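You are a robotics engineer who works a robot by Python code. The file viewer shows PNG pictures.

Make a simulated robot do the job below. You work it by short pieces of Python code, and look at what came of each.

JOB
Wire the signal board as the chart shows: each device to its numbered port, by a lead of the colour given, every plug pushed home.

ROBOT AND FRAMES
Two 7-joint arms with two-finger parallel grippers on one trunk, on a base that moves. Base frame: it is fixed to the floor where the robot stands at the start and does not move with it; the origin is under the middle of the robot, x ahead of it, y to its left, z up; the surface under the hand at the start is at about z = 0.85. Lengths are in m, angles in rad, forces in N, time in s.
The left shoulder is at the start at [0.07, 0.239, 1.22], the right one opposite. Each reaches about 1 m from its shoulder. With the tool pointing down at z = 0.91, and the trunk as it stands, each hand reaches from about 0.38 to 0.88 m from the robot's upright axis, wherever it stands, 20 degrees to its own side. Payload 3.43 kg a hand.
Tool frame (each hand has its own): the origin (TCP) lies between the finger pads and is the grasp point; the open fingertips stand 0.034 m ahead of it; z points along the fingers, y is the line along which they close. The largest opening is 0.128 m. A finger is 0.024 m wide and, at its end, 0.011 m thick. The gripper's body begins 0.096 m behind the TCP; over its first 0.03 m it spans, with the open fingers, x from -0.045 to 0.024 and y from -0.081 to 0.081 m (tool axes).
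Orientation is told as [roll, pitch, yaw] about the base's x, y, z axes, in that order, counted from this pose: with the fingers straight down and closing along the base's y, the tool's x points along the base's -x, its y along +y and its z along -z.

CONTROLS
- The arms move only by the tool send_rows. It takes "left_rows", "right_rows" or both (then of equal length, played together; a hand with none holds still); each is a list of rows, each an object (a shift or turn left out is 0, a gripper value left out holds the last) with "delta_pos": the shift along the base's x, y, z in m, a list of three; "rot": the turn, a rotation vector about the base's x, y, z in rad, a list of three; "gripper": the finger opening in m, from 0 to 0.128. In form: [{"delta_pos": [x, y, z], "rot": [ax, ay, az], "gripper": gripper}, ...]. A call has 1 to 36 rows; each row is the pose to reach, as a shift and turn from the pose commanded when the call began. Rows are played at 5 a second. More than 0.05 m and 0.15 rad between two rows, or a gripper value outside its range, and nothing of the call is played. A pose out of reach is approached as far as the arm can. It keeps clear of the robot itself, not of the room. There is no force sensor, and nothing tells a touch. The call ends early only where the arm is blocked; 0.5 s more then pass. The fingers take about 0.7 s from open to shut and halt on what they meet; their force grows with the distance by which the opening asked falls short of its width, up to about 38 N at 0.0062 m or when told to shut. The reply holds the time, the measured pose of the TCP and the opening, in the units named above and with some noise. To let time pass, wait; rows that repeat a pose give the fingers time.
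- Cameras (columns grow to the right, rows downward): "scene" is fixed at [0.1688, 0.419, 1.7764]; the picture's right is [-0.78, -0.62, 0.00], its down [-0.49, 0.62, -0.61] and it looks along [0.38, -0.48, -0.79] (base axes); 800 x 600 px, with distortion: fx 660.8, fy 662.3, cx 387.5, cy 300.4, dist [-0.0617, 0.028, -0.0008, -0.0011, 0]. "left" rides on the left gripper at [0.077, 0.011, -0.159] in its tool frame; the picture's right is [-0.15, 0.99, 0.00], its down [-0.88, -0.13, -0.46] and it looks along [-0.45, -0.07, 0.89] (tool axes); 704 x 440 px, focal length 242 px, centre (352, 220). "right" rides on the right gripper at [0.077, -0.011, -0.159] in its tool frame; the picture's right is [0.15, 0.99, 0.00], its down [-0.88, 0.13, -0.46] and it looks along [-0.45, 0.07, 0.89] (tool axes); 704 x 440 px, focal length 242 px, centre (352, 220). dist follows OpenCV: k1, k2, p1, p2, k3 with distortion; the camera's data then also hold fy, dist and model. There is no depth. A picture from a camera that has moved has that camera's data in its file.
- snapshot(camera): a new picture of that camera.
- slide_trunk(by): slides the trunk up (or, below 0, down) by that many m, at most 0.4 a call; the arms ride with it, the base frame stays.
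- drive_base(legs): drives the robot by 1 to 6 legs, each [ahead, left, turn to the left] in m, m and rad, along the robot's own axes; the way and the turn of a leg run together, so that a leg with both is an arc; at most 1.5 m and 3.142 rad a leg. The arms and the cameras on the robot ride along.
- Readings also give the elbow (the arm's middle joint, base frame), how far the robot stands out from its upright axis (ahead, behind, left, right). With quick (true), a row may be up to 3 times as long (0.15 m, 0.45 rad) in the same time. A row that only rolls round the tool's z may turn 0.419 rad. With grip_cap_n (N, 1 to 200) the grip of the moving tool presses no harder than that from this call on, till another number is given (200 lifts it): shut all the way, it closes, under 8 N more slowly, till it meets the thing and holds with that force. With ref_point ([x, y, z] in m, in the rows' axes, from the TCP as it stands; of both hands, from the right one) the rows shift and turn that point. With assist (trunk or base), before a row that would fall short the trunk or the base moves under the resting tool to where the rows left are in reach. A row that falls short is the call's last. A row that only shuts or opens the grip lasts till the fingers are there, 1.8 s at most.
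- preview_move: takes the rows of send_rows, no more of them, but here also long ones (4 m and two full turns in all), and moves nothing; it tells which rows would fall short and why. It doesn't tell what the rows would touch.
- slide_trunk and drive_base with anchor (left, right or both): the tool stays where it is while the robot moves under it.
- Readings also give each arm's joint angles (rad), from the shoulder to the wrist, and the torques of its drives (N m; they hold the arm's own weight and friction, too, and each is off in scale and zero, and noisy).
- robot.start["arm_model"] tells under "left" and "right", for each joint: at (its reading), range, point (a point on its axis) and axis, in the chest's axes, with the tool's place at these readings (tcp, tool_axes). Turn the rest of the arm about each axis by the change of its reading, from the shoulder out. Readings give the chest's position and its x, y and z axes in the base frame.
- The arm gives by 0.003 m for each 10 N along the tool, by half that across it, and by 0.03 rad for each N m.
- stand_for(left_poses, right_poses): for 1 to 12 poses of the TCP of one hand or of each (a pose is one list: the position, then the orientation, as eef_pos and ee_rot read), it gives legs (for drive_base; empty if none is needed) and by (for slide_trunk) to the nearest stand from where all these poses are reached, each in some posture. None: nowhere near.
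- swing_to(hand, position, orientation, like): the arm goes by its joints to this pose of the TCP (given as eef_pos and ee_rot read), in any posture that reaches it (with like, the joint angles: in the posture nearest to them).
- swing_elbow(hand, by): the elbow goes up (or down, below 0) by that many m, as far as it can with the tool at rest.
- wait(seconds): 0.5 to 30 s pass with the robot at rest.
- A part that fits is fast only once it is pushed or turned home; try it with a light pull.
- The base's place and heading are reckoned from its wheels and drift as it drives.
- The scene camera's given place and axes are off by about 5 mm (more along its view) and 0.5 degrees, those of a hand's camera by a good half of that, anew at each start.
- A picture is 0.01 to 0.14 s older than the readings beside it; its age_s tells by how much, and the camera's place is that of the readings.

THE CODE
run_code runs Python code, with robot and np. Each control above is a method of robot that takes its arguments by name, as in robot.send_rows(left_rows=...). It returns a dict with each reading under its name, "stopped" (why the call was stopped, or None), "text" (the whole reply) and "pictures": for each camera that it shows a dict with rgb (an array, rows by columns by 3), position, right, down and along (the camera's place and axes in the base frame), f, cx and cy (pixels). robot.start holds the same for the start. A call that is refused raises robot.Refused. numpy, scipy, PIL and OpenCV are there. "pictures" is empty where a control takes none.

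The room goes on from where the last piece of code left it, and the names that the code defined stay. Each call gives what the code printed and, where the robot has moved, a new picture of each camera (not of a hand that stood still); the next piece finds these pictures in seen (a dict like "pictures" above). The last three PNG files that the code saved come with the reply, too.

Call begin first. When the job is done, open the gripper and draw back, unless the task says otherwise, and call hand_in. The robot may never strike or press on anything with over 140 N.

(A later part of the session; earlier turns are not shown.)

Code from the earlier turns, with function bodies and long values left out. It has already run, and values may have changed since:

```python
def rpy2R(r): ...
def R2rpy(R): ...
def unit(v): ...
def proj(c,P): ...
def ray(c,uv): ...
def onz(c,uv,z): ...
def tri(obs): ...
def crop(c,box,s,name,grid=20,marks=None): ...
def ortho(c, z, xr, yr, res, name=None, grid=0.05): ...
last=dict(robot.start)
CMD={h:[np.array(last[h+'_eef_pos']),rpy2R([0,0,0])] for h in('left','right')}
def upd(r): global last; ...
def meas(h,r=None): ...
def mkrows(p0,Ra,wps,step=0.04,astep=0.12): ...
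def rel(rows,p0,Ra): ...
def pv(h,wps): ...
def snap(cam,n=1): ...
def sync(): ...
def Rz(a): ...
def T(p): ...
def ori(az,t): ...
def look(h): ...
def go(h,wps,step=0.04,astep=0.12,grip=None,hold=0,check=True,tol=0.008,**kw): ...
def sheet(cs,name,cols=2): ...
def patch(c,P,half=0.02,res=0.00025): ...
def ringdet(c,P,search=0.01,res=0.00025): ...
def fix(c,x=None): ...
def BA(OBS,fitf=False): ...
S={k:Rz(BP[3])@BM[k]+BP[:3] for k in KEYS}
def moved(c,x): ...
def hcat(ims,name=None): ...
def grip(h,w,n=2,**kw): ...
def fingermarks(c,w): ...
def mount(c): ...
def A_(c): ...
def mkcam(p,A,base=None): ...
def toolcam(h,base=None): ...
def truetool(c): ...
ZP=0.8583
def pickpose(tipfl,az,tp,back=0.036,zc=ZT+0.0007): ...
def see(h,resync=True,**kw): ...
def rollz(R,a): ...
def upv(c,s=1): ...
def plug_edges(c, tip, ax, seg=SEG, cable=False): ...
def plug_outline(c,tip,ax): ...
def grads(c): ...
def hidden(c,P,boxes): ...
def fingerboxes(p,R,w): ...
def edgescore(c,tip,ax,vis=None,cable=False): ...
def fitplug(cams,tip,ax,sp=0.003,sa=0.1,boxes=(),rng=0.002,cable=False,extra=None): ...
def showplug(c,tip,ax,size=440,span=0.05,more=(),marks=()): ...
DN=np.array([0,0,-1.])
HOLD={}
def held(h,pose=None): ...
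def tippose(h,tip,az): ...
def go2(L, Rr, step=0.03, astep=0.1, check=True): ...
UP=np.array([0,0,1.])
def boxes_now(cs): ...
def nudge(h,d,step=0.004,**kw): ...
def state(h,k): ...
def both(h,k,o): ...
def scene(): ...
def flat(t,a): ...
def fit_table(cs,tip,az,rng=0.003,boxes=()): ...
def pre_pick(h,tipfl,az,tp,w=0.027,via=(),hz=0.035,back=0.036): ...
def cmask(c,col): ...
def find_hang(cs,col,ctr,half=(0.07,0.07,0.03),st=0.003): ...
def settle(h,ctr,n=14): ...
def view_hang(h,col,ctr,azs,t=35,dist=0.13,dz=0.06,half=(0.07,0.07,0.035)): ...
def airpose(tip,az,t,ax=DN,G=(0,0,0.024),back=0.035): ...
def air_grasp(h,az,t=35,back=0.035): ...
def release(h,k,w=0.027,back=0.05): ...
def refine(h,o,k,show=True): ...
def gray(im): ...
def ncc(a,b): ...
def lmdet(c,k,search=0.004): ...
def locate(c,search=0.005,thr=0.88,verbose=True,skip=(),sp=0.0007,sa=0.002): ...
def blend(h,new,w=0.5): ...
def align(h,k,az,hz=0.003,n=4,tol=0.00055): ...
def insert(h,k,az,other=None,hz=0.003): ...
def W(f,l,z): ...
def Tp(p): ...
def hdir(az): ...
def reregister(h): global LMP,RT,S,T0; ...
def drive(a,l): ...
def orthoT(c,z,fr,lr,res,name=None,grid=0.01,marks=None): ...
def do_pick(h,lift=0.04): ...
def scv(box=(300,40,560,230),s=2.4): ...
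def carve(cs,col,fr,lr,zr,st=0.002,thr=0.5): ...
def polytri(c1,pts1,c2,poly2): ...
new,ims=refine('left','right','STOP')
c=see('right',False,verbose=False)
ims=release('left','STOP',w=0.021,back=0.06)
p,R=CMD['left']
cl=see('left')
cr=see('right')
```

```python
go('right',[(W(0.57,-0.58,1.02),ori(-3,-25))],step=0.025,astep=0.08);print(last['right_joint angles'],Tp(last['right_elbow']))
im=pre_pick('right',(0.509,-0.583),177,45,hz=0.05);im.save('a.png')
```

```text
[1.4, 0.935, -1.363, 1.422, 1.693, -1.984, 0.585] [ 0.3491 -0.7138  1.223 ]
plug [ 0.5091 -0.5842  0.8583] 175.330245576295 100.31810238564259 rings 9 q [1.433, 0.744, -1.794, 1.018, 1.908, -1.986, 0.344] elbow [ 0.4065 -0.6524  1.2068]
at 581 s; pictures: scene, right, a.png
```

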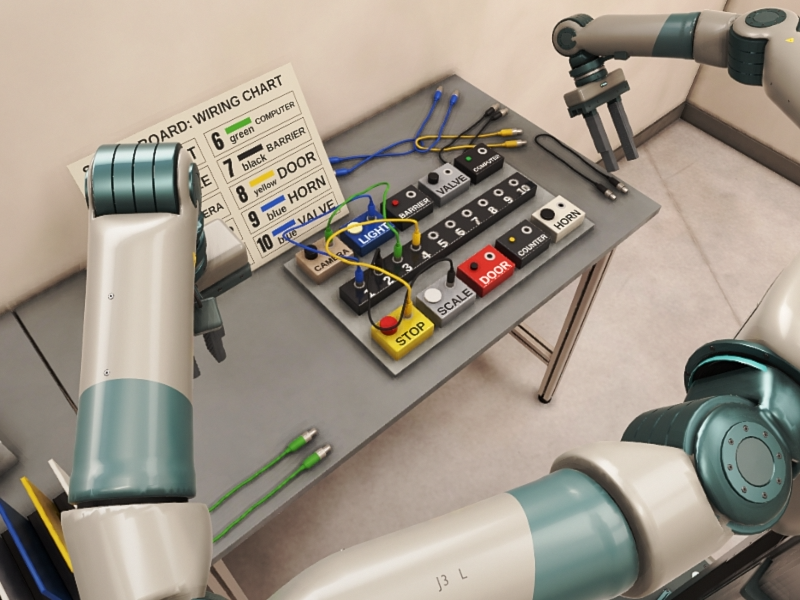

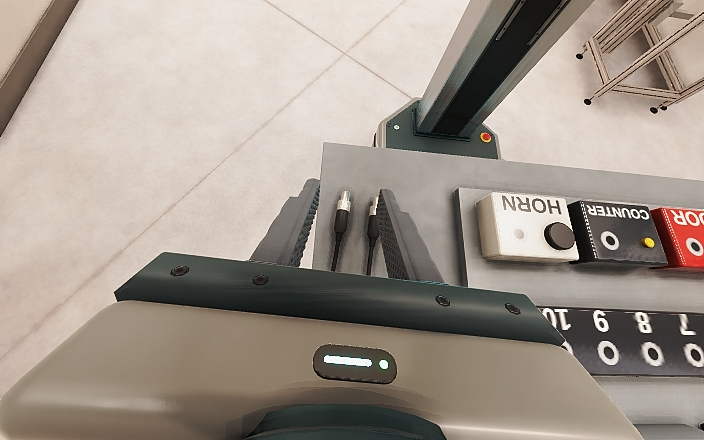

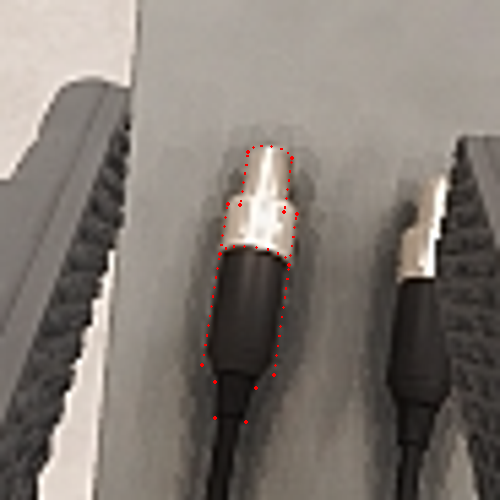

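```python
ims=do_pick('right')
go('right',[(W(0.57,-0.56,1.05),ori(-3,-15)),(W(0.58,-0.54,1.2),ori(5,20)),(W(0.60,-0.52,1.36),ori(25,45)),(W(0.62,-0.48,1.43),ori(45,45))],step=0.018,astep=0.07)
go('right',[(W(0.62,-0.36,1.43),ori(70,45))],step=0.012,astep=0.06)
go('left',[(W(0.54,0.0,1.22),ori(0,10)),(W(0.56,-0.18,1.16),ori(-20,25))])
ims+=view_hang('left','black',W(0.65,-0.31,1.04),(-45,-5),half=(0.08,0.08,0.04))
hcat([i.resize((380,380)) for i in ims],'a.png')
```

```text
plug [ 0.5078 -0.5837  0.8582] 175.38262516908856 93.14584111193786
width 0.0124 dz 0.8525136094335029 hold (array([0.0187, 0.    , 0.0549]), array([ 0.7082, -0.    ,  0.706 ]))
width 0.0124
settled after 2 6.2
settled after 3 6.8
hang [ 0.6415 -0.2938  1.0469] [-0.0435 -0.0367 -0.9984] score 1.0 205.0 rings [28, 27]
at 614 s; pictures: scene, right, left, a.png
```

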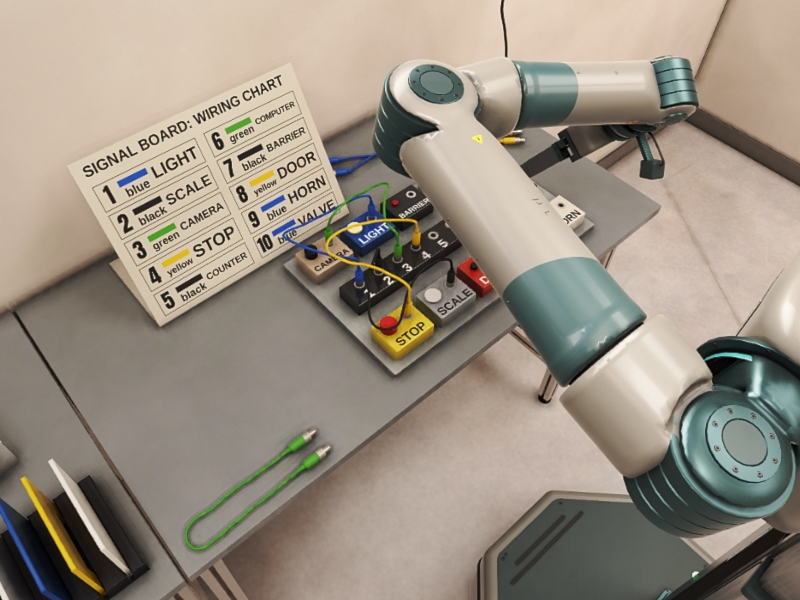

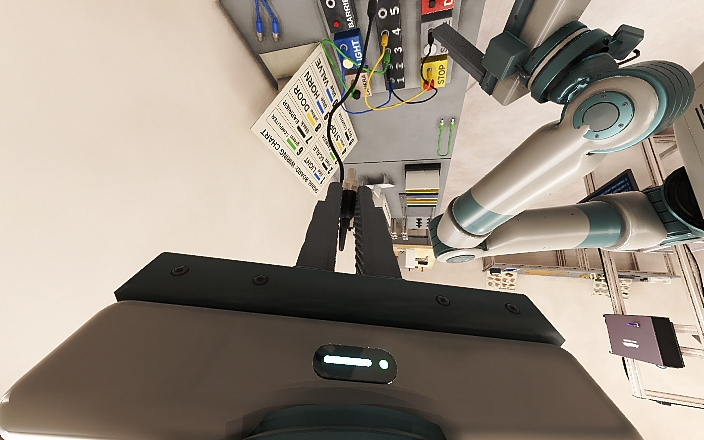

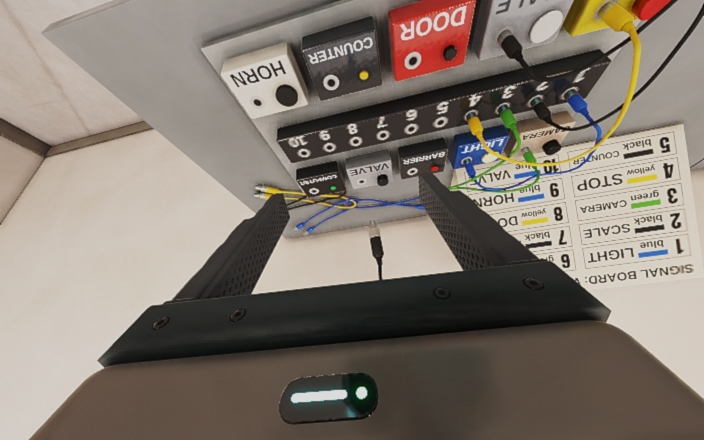

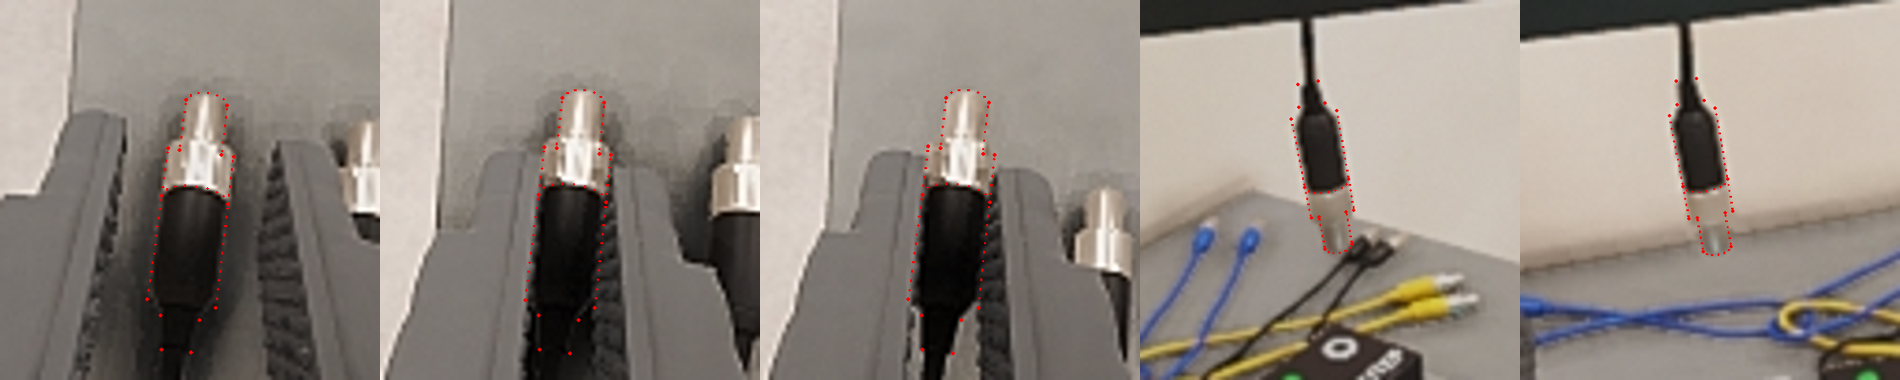

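```python
ims=air_grasp('left',-5,33,back=0.038)
go('right',[(W(0.63,-0.38,1.34),ori(75,45))],step=0.02)
go2(tippose('left',W(0.58,-0.12,1.08),-5),tippose('right',W(0.66,-0.30,1.16),85),step=0.02)
go2(tippose('left',W(0.54,-0.09,1.08),-5),tippose('right',S['5']+UP*0.09+hdir(-90)*0.03,88),step=0.02)
go('right',[tippose('right',S['5']+UP*0.02,88)],step=0.012)
new,im2=refine('right','left','5');hcat(ims+im2,'a.png');print(HOLD['right'])
```

```text
plug [ 0.6414 -0.2938  1.0468] [-0.0484 -0.0383 -0.9981] single-view shift [ 0.6269 -0.0255 -0.4871] in tool [0.0209 0.0003 0.0555] [ 0.5654 -0.0242  0.8244]
width 0.0124
refine [-0.6085 -0.6474  0.1833] [-0.0297 -0.0084 -0.9995] rings 17 14 hold (array([0.0191, 0.0006, 0.0543]), array([0.7168, 0.    , 0.6973]))
(array([0.0187, 0.    , 0.0549]), array([ 0.7082, -0.    ,  0.706 ]))
at 633 s; pictures: scene, right, left, a.png
```

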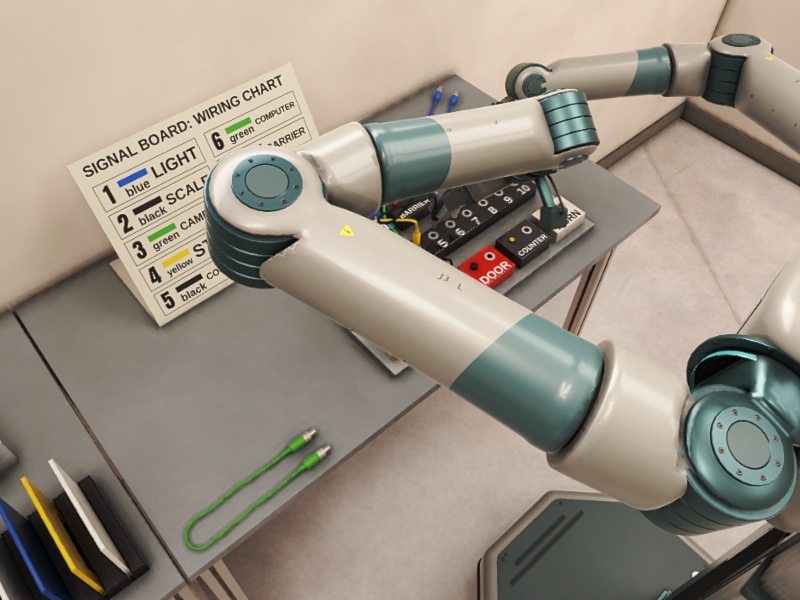

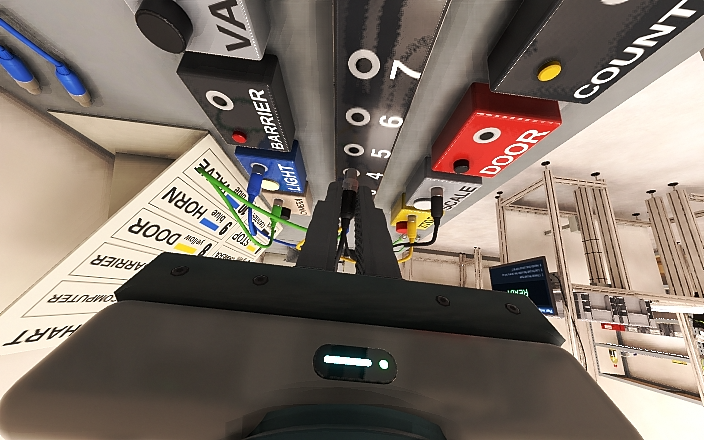

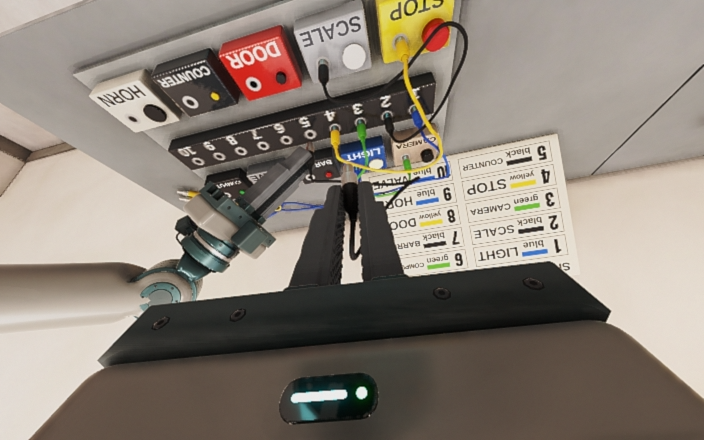

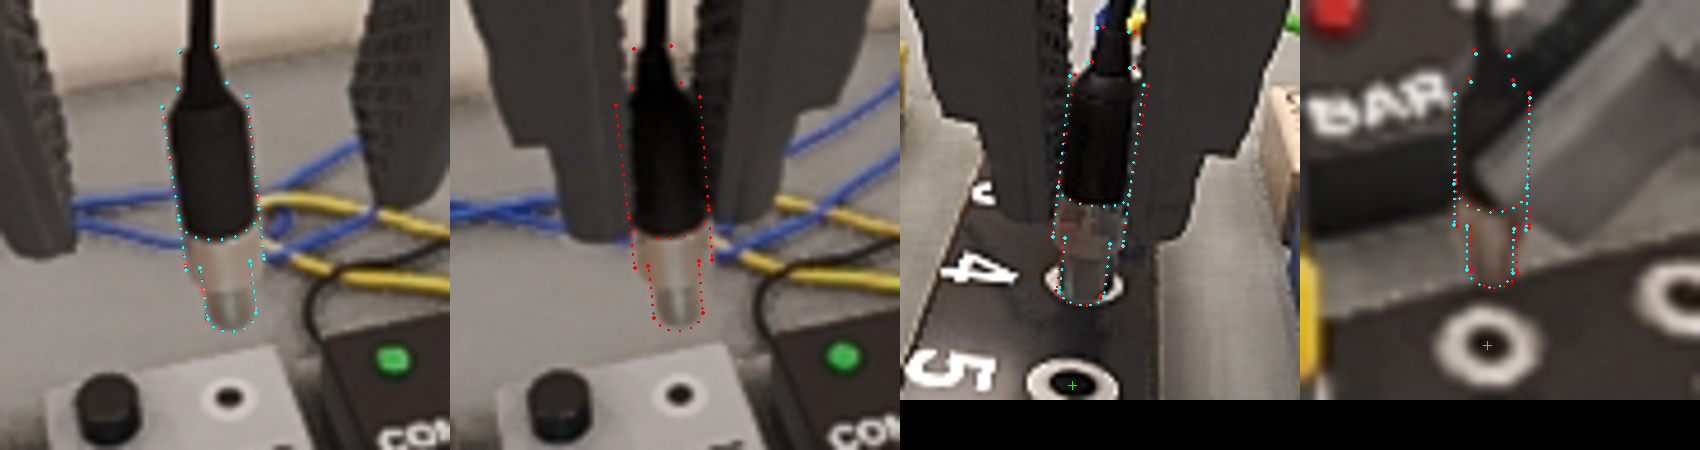

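```python
blend('right',(new[0]*[1,0,1],new[1]),0.6)
ims=insert('right','5',88)
ims=ims[-1:]+release('right','5')
go('right',[(W(0.66,-0.32,1.03),ori(88,45)),(W(0.62,-0.50,1.04),ori(92,55))],step=0.025,grip=0.12)
vs=[]
for f,l,z,az in[(0.52,-0.16,1.04,5),(0.52,-0.27,1.0,10),(0.55,-0.313,0.94,10)]:
    go('left',[tippose('left',W(f,l,z),az)],step=0.015);vs.append(upv(look('right'),1.5).crop((300,220,800,620)))
hcat(ims,'a.png');hcat(vs,'b.png')
```

```text
align 14 [1.21 0.73 0.73]
align 14 [-0.46  0.01 -0.46]
14 rings; tip [ 0.13 -0.37 -3.6 ] cmd [-0.46  0.01 -5.5 ] read [ 1.4 -0.7 -3.7] w 0.0124
16 rings; tip [  0.2   -0.15 -11.82] cmd [ -0.46   0.01 -16.  ] read [  1.6  -0.9 -11.5] w 0.0124
16 rings; tip [  0.2   -0.12 -11.83] cmd [ -0.46   0.01 -17.8 ] read [  1.3  -0.9 -11.5] w 0.0124
torque [21.7, 2.05, 6.57, 0.03, -0.88, -0.13, -0.21]
5 seated depth [  0.19   0.04 -11.94]
at 656 s; pictures: scene, right, left, a.png, b.png
```

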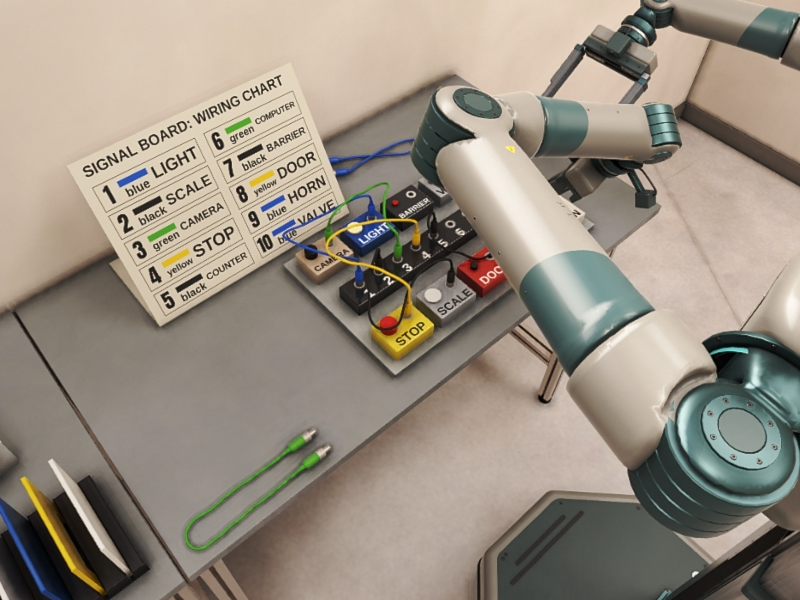

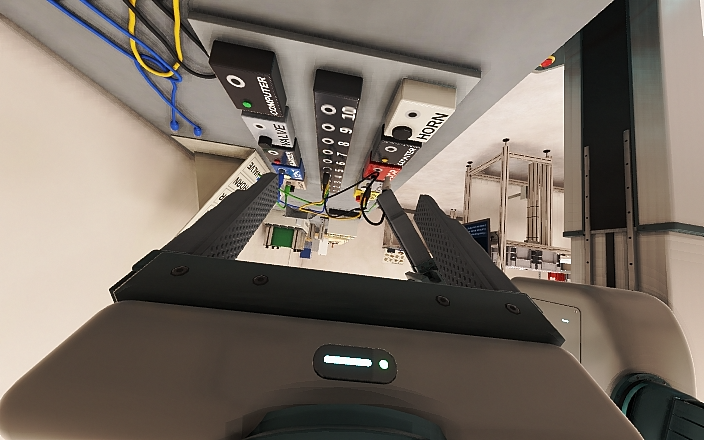

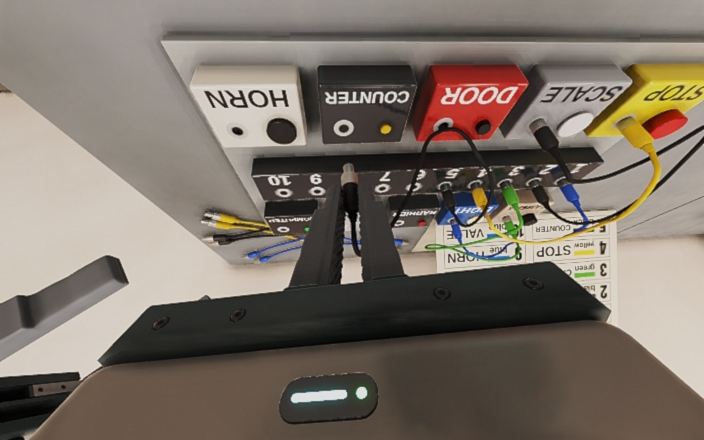

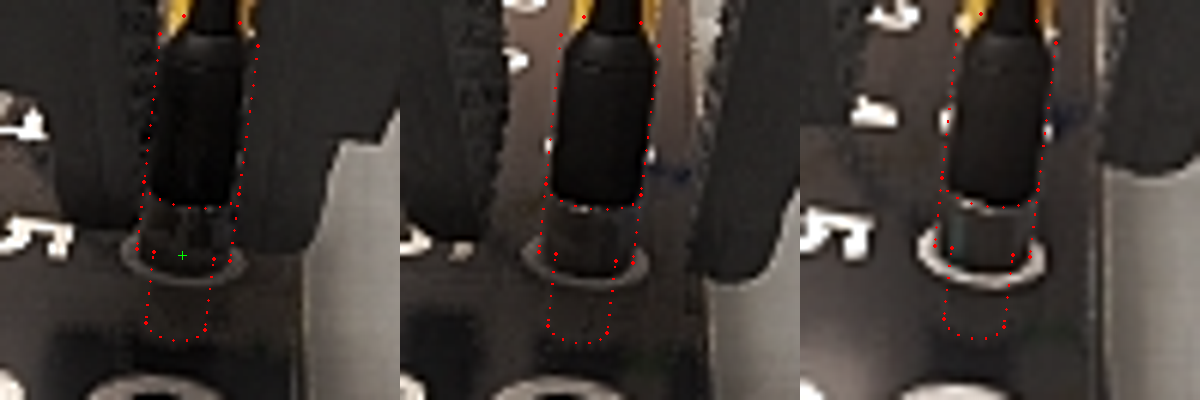

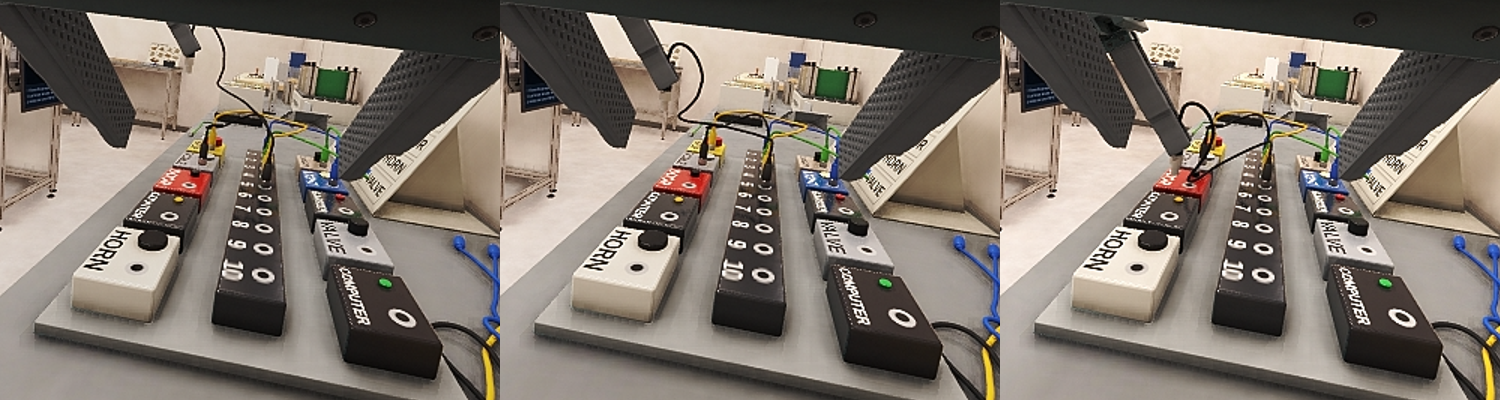

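```python
go('right',[(W(0.66,-0.58,1.06),ori(80,50))])
vs=[]
for az in(-45,10,50):
    try: go('left',[tippose('left',W(0.55,-0.313,0.95),az)],astep=0.08)
    except RuntimeError as e:
        if str(e)!='preview': raise
    vs.append(upv(look('right'),2).crop((400,340,1000,840)))
hcat(vs,'b.png')
```

```text
at 667 s; pictures: scene, right, left, b.png
```

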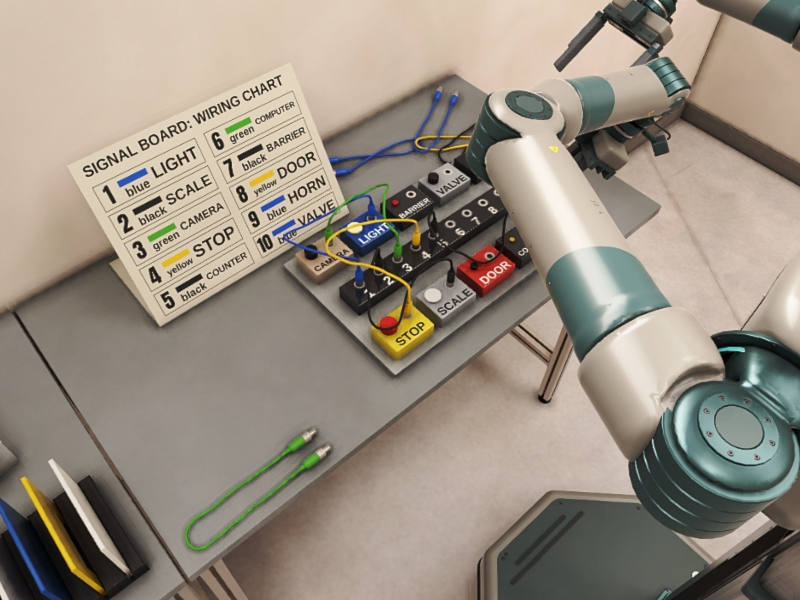

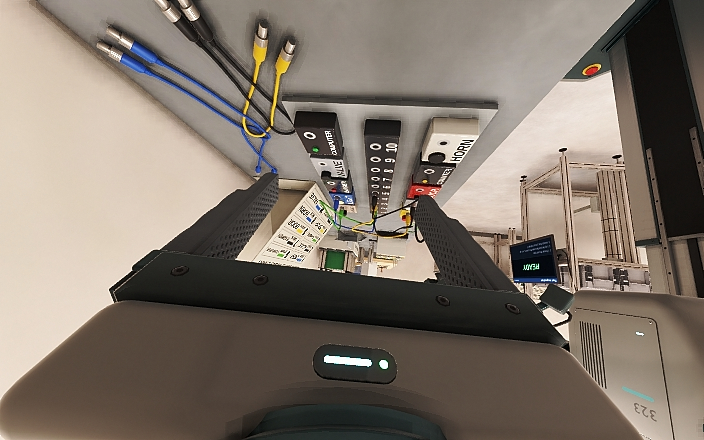

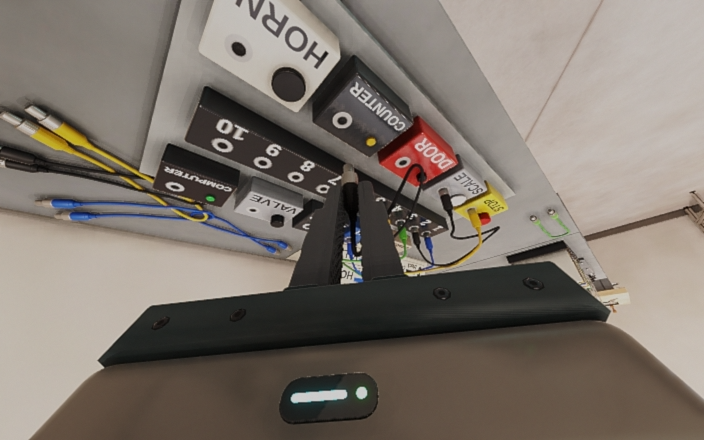

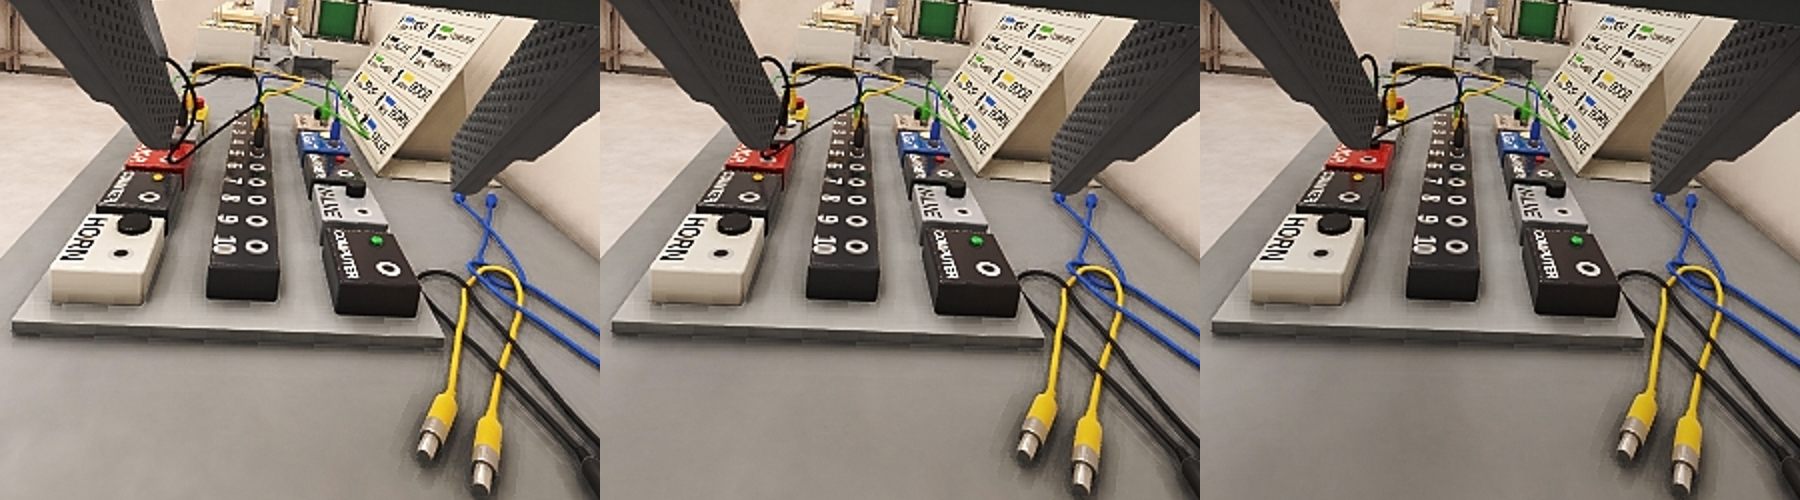

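```python
go('right',[(W(0.76,-0.58,1.12),ori(90,45))])
az=None
for a in(90,80,70,60,50):
    t=pv('left',[tippose('left',W(0.55,-0.313,0.95),a),tippose('left',S['COUNTER']+DN*0.02,a)])
    if 'every row' in t: az=a;break
print(az)
go('left',[tippose('left',W(0.55,-0.313,0.95),az),tippose('left',S['COUNTER']+UP*0.018,az)],step=0.012,astep=0.08)
print(last['left_joint angles'],Tp(last['left_elbow']))
ims=insert('left','COUNTER',az);hcat(ims,'a.png')
```

```text
PREVIEW: right hand would fall short: row 1 (row 1: the arm is stretched; short by 0.007 m and 0.017 rad; no clear posture reaches the last pose from here; it does with the base 0.1 m ahead and 0.0 to the left; it does with the tool turned by [-0.07, -0.367, -0.367] rad about the base axes; with assist the robot looks for a place from which the rows are in reach)
Traceback (most recent call last):
  File "code85", line 2, in <module>
    go('right',[(W(0.76,-0.58,1.12),ori(90,45))])
    ~~^^^^^^^^^^^^^^^^^^^^^^^^^^^^^^^^^^^^^^^^^^^
  File "code9", line 7, in go
    print('PREVIEW:',t);raise RuntimeError('preview')
                        ^^^^^^^^^^^^^^^^^^^^^^^^^^^^^
RuntimeError: preview
at 667 s; pictures: scene
```

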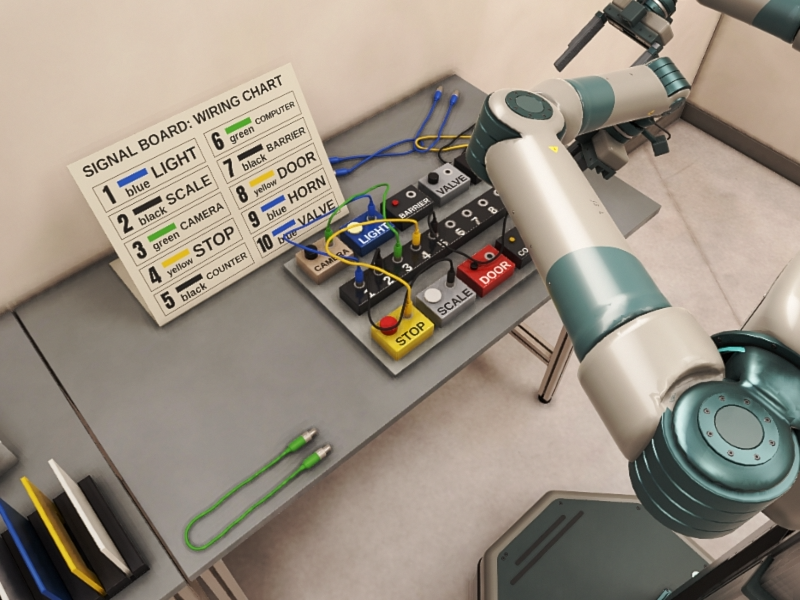

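```python
go('right',[(W(0.68,-0.68,1.12),ori(45,25))])
az=None
for a in(90,80,70,60,50):
    t=pv('left',[tippose('left',W(0.55,-0.313,0.95),a),tippose('left',S['COUNTER']+DN*0.02,a)])
    if 'every row' in t: az=a;break
print(az)
go('left',[tippose('left',W(0.55,-0.313,0.95),az),tippose('left',S['COUNTER']+UP*0.018,az)],step=0.012,astep=0.08)
print(last['left_joint angles'],Tp(last['left_elbow']))
ims=insert('left','COUNTER',az);hcat(ims,'a.png')
```

```text
60
[1.41, -0.405, -1.709, 1.168, -1.986, 1.976, -0.553] [ 0.445  -0.1063  1.2093]
align 19 [-0.11  1.3  -0.16]
align 19 [ 0.32  0.87 -0.34]
align 20 [-0.17 -0.09  0.12]
18 rings; tip [-0.   -0.25 -4.25] cmd [-0.17 -0.09 -5.5 ] read [ 0.8 -2.1 -4.7] w 0.0121
19 rings; tip [ -0.    -0.06 -11.43] cmd [ -0.17  -0.09 -16.  ] read [ -0.3  -1.5 -11.6] w 0.0124
18 rings; tip [  0.02  -0.04 -11.47] cmd [ -0.17  -0.09 -17.8 ] read [ -0.4  -1.5 -11.7] w 0.0124
torque [17.43, -0.86, 5.83, 0.56, 0.21, -1.12, -0.01]
at 679 s; pictures: scene, right, left, a.png
```

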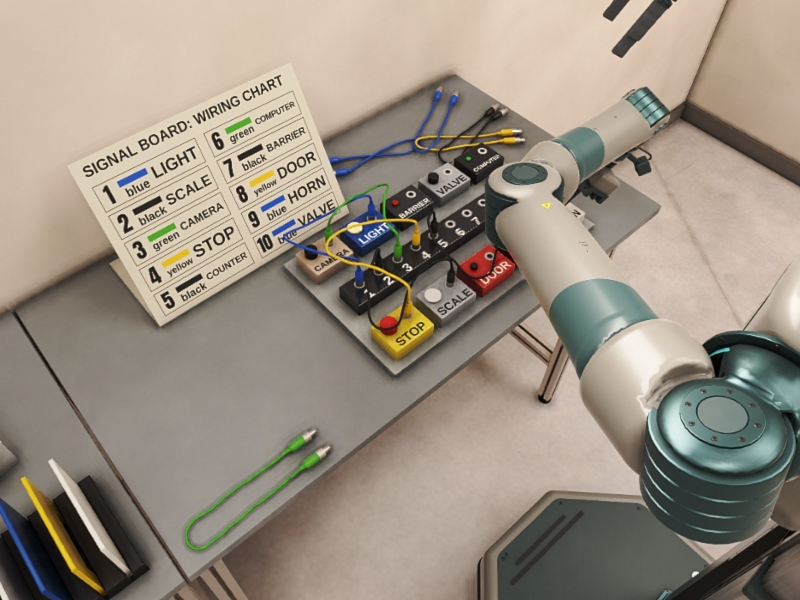

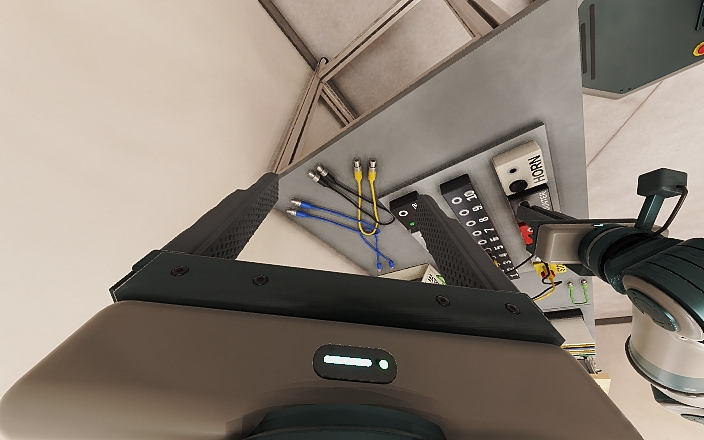

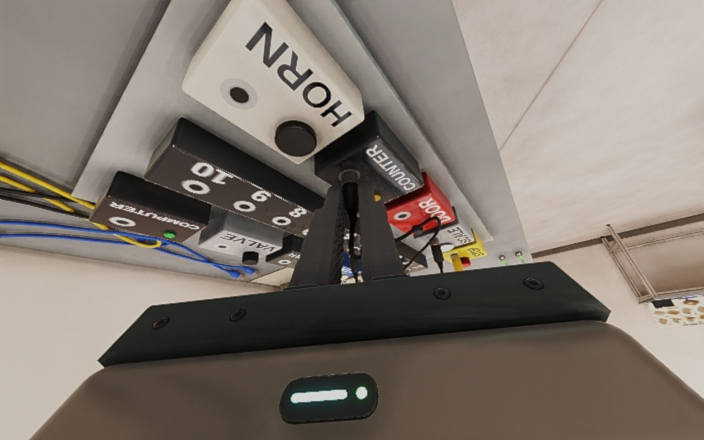

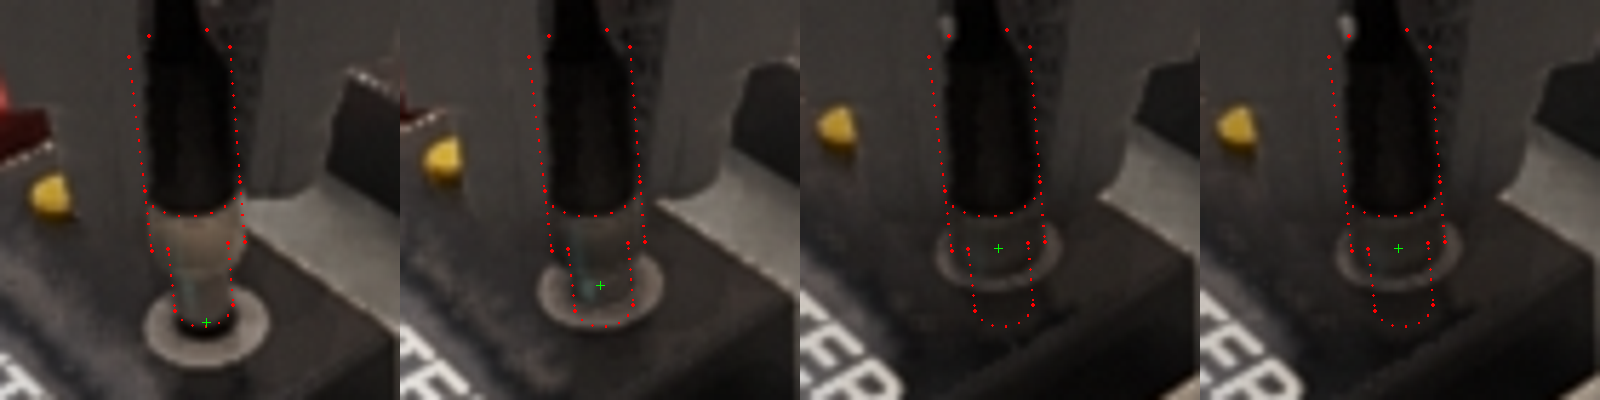

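```python
nudge('left',[0,0,-0.0015],step=0.001,tol=0.014);c,t,a=state('left','COUNTER')
nudge('left',[0,0,0.0015],tol=0.014)
ims=release('left','COUNTER',back=0.03)
p,R=CMD['left']
go('left',[(p+UP*0.03-hdir(60)*0.015,ori(50,30)),(W(0.50,-0.35,1.06),ori(20,20))],step=0.015,astep=0.08)
cl=see('left');ims.append(showplug(cl,S['COUNTER']+DN*0.012,DN,400,0.03));hcat(ims,'a.png')
go('left',[(W(0.52,-0.25,1.2),ori(0,5)),(W(0.52,0.28,1.2),ori(30,-5))])
go('right',[(W(0.66,-0.36,1.12),ori(30,10)),(W(0.66,-0.25,1.10),ori(0,0))])
cr=see('right');upv(cr,2.5).crop((300,400,1500,1100)).save('b.png')
```

```text
18 rings; tip [  0.04  -0.01 -11.53] cmd [ -0.17  -0.09 -19.3 ] read [ -0.3  -1.4 -11.8] w 0.0124
PREVIEW: left hand would fall short: row 1 (row 1: joint 2, 6 at its end (1 is at the shoulder); short by 0.031 m and 0.0 rad; no clear posture reaches the last pose from here; it does with the base -0.071 m ahead and -0.071 to the left; it does with the tool turned by [-0.14, -0.157, -0.157] rad about the base axes; with assist the robot looks for a place from which the rows are in reach)
Traceback (most recent call last):
  File "code87", line 4, in <module>
    ims=release('left','COUNTER',back=0.03)
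  File "code46", line 23, in release
    p,R=CMD[h];go(h,[(p-R[:,2]*back,R)],step=0.012)
               ~~^^^^^^^^^^^^^^^^^^^^^^^^^^^^^^^^^^
  File "code9", line 7, in go
    print('PREVIEW:',t);raise RuntimeError('preview')
                        ^^^^^^^^^^^^^^^^^^^^^^^^^^^^^
RuntimeError: preview
at 683 s; pictures: scene, left
```

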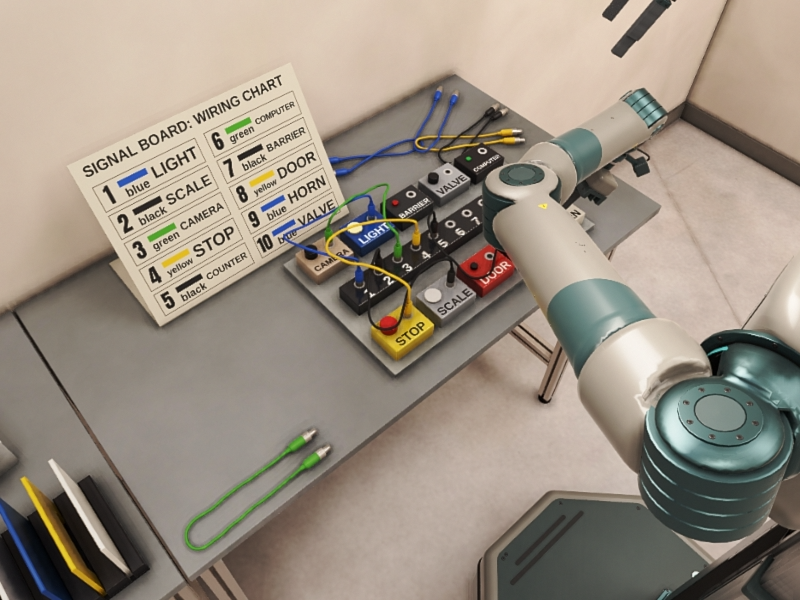

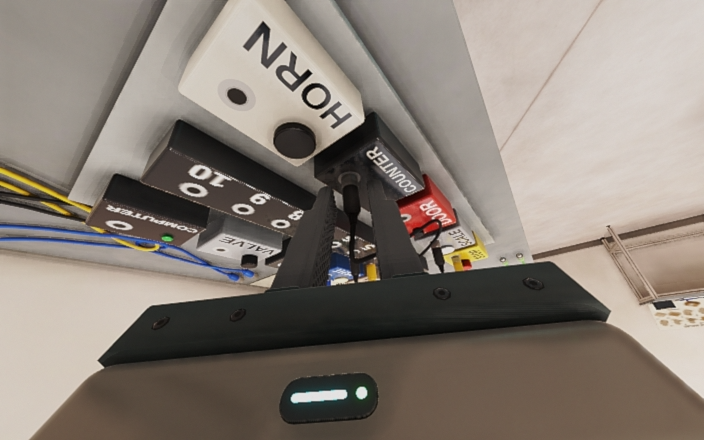

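```python
go('left',[tippose('left',S['COUNTER']+DN*0.008,30)],astep=0.07)
p,R=CMD['left'];go('left',[(p-R[:,2]*0.05,R)],step=0.012)
cl=see('left');ims=[showplug(cl,S['COUNTER']+DN*0.012,DN,400,0.03)];hcat(ims,'a.png')
go('left',[(W(0.49,-0.34,1.06),ori(15,20))],step=0.015,astep=0.08)
go('left',[(W(0.52,-0.25,1.2),ori(0,5)),(W(0.52,0.28,1.2),ori(30,-5))])
go('right',[(W(0.66,-0.36,1.12),ori(30,10)),(W(0.66,-0.25,1.10),ori(0,0))])
cr=see('right');upv(cr,2.5).crop((300,400,1500,1100)).save('b.png')
```

```text
left 17 marks dx [-1.  -0.1  0.8  0.6  0.9  0. ] res med 0.59 max 2.52
right 33 marks dx [-0.4 -0.8  0.7  0.1  0.4  0.3] res med 0.32 max 0.96
at 698 s; pictures: scene, right, left, a.png, b.png
```

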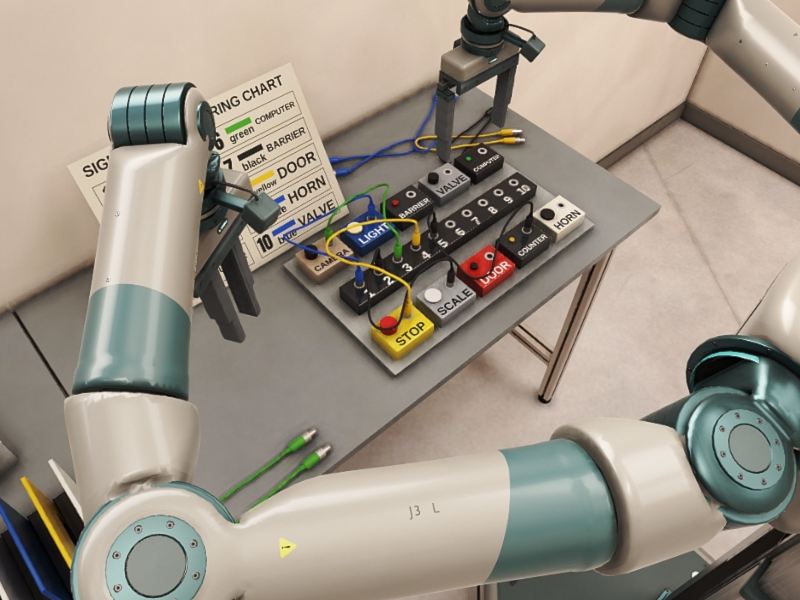

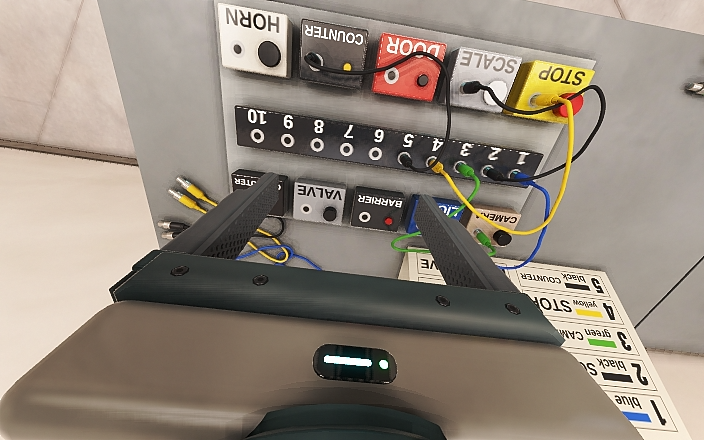

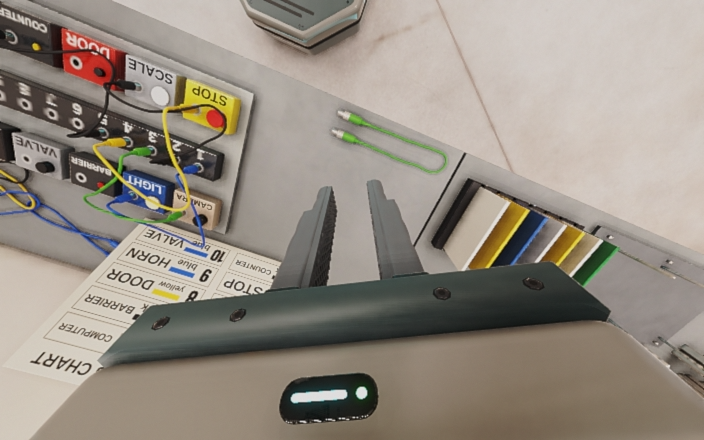

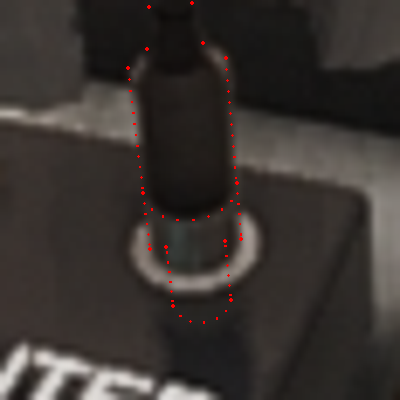

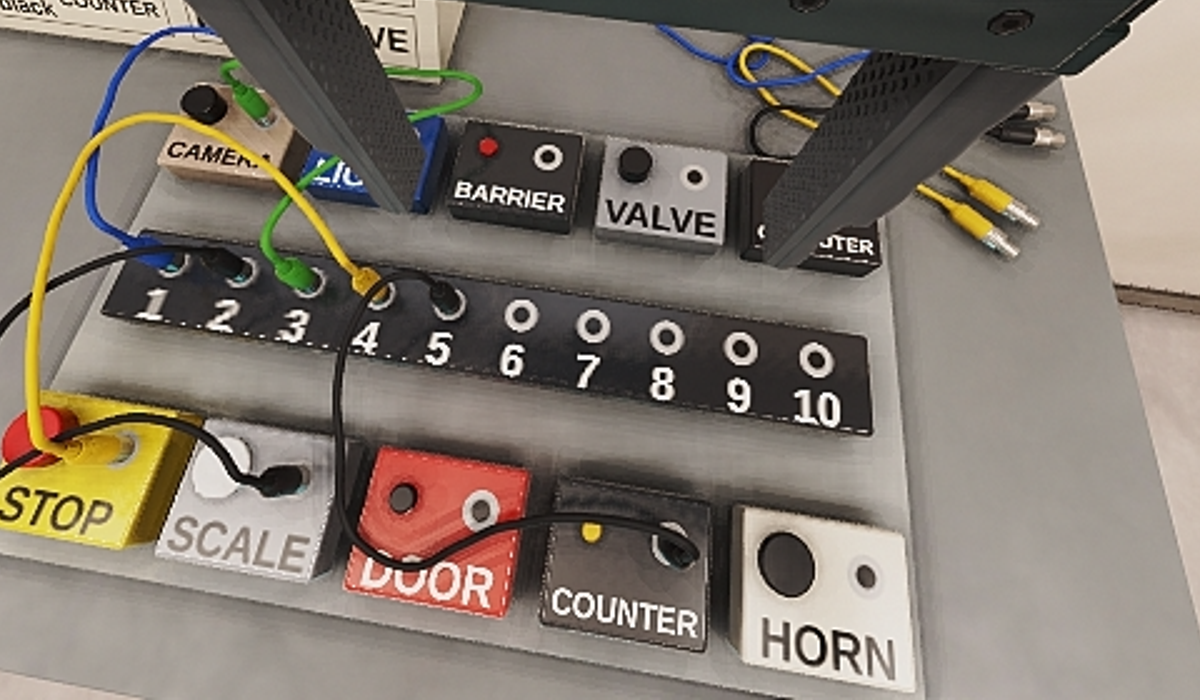

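```python
im=pre_pick('left',(0.459,0.223),-89,45,via=[(W(0.50,0.27,1.1),ori(60,-20)),(W(0.47,0.27,1.0),ori(90,-45))],hz=0.05)
ims=[im.resize((400,400))]+do_pick('left');hcat(ims,'a.png')
```

```text
plug [0.461  0.222  0.8583] -91.30785159327772 73.18219824539484 rings 1 q [1.223, 1.443, -1.639, 1.758, -0.824, 1.042, -1.623] elbow [0.1498 0.513  1.2367]
plug [0.4602 0.2226 0.8583] -89.66108576869682 70.10957433891912
width 0.012 dz -0.5483055743827903 hold (array([0.0193, 0.    , 0.0534]), array([ 0.7085, -0.    ,  0.7057]))
width 0.012
at 709 s; pictures: scene, left, a.png
```

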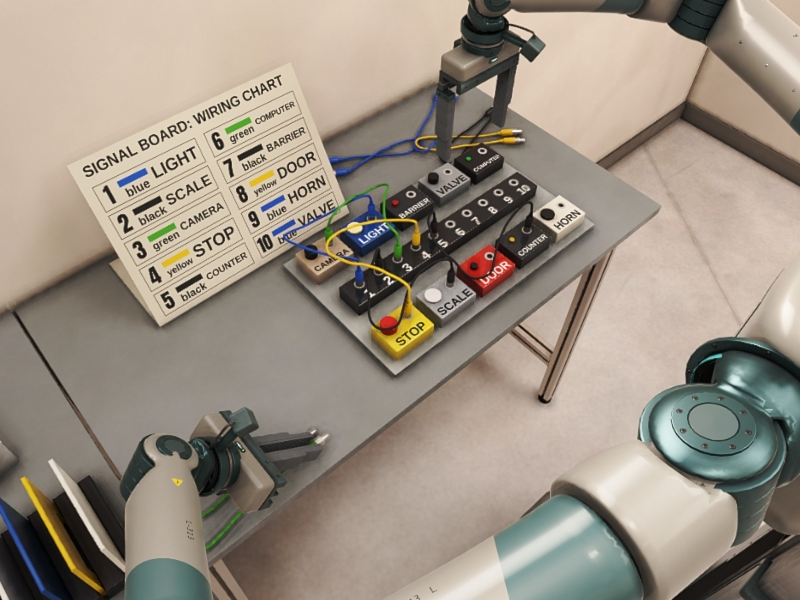

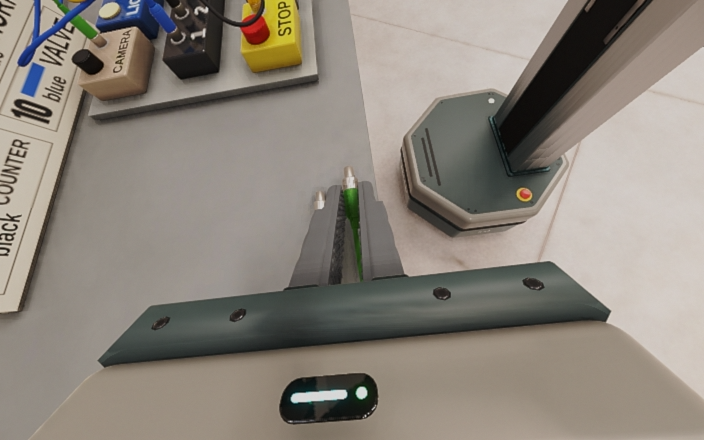

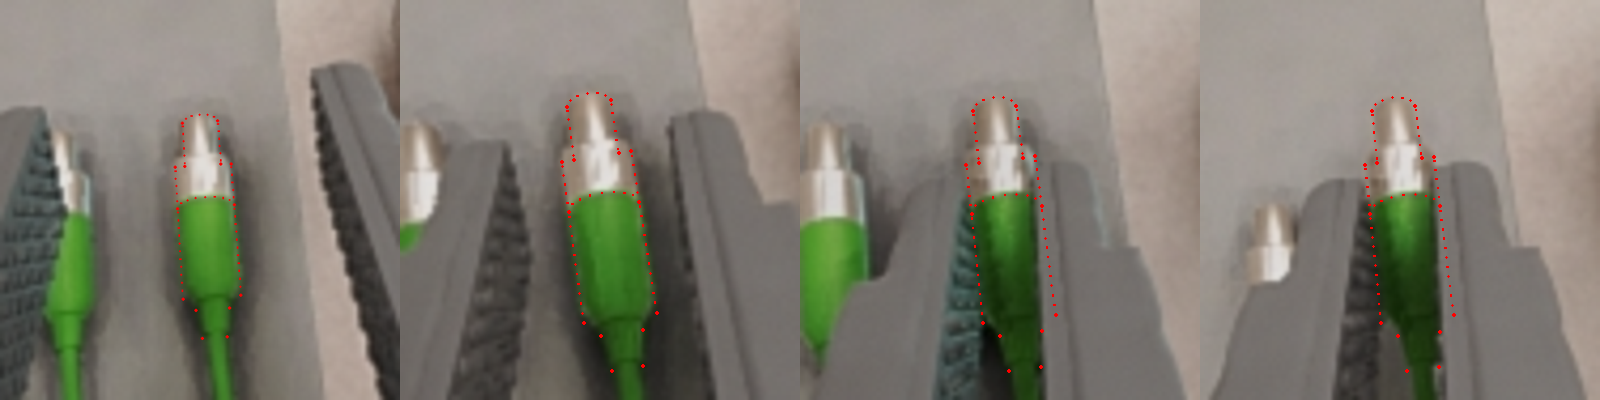

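```python
go('right',[(W(0.64,-0.45,1.1),ori(60,30))])
Rp=CMD['left'][1]
go('left',[(W(0.54,0.28,1.06),Rp),(W(0.62,0.27,1.30),Rp),(W(0.62,0.22,1.35),ori(45,-10))],step=0.025,astep=0.08)
go('left',[(W(0.60,0.2,1.39),ori(-10,45)),(W(0.60,0.16,1.49),ori(-10,45)),(W(0.60,-0.24,1.49),ori(-10,45)),(W(0.60,-0.26,1.44),ori(-10,45))],step=0.018,astep=0.08)
ims=view_hang('right','green',W(0.67,-0.26,1.05),(50,85))
hcat(ims,'a.png')
```

```text
settled after 9 5.1
settled after 12 4.4
hang [ 0.6701 -0.2758  1.054 ] [-0.049  -0.0225 -0.9985] score 1.0 200.1 rings [20, 20]
at 760 s; pictures: scene, right, left, a.png
```

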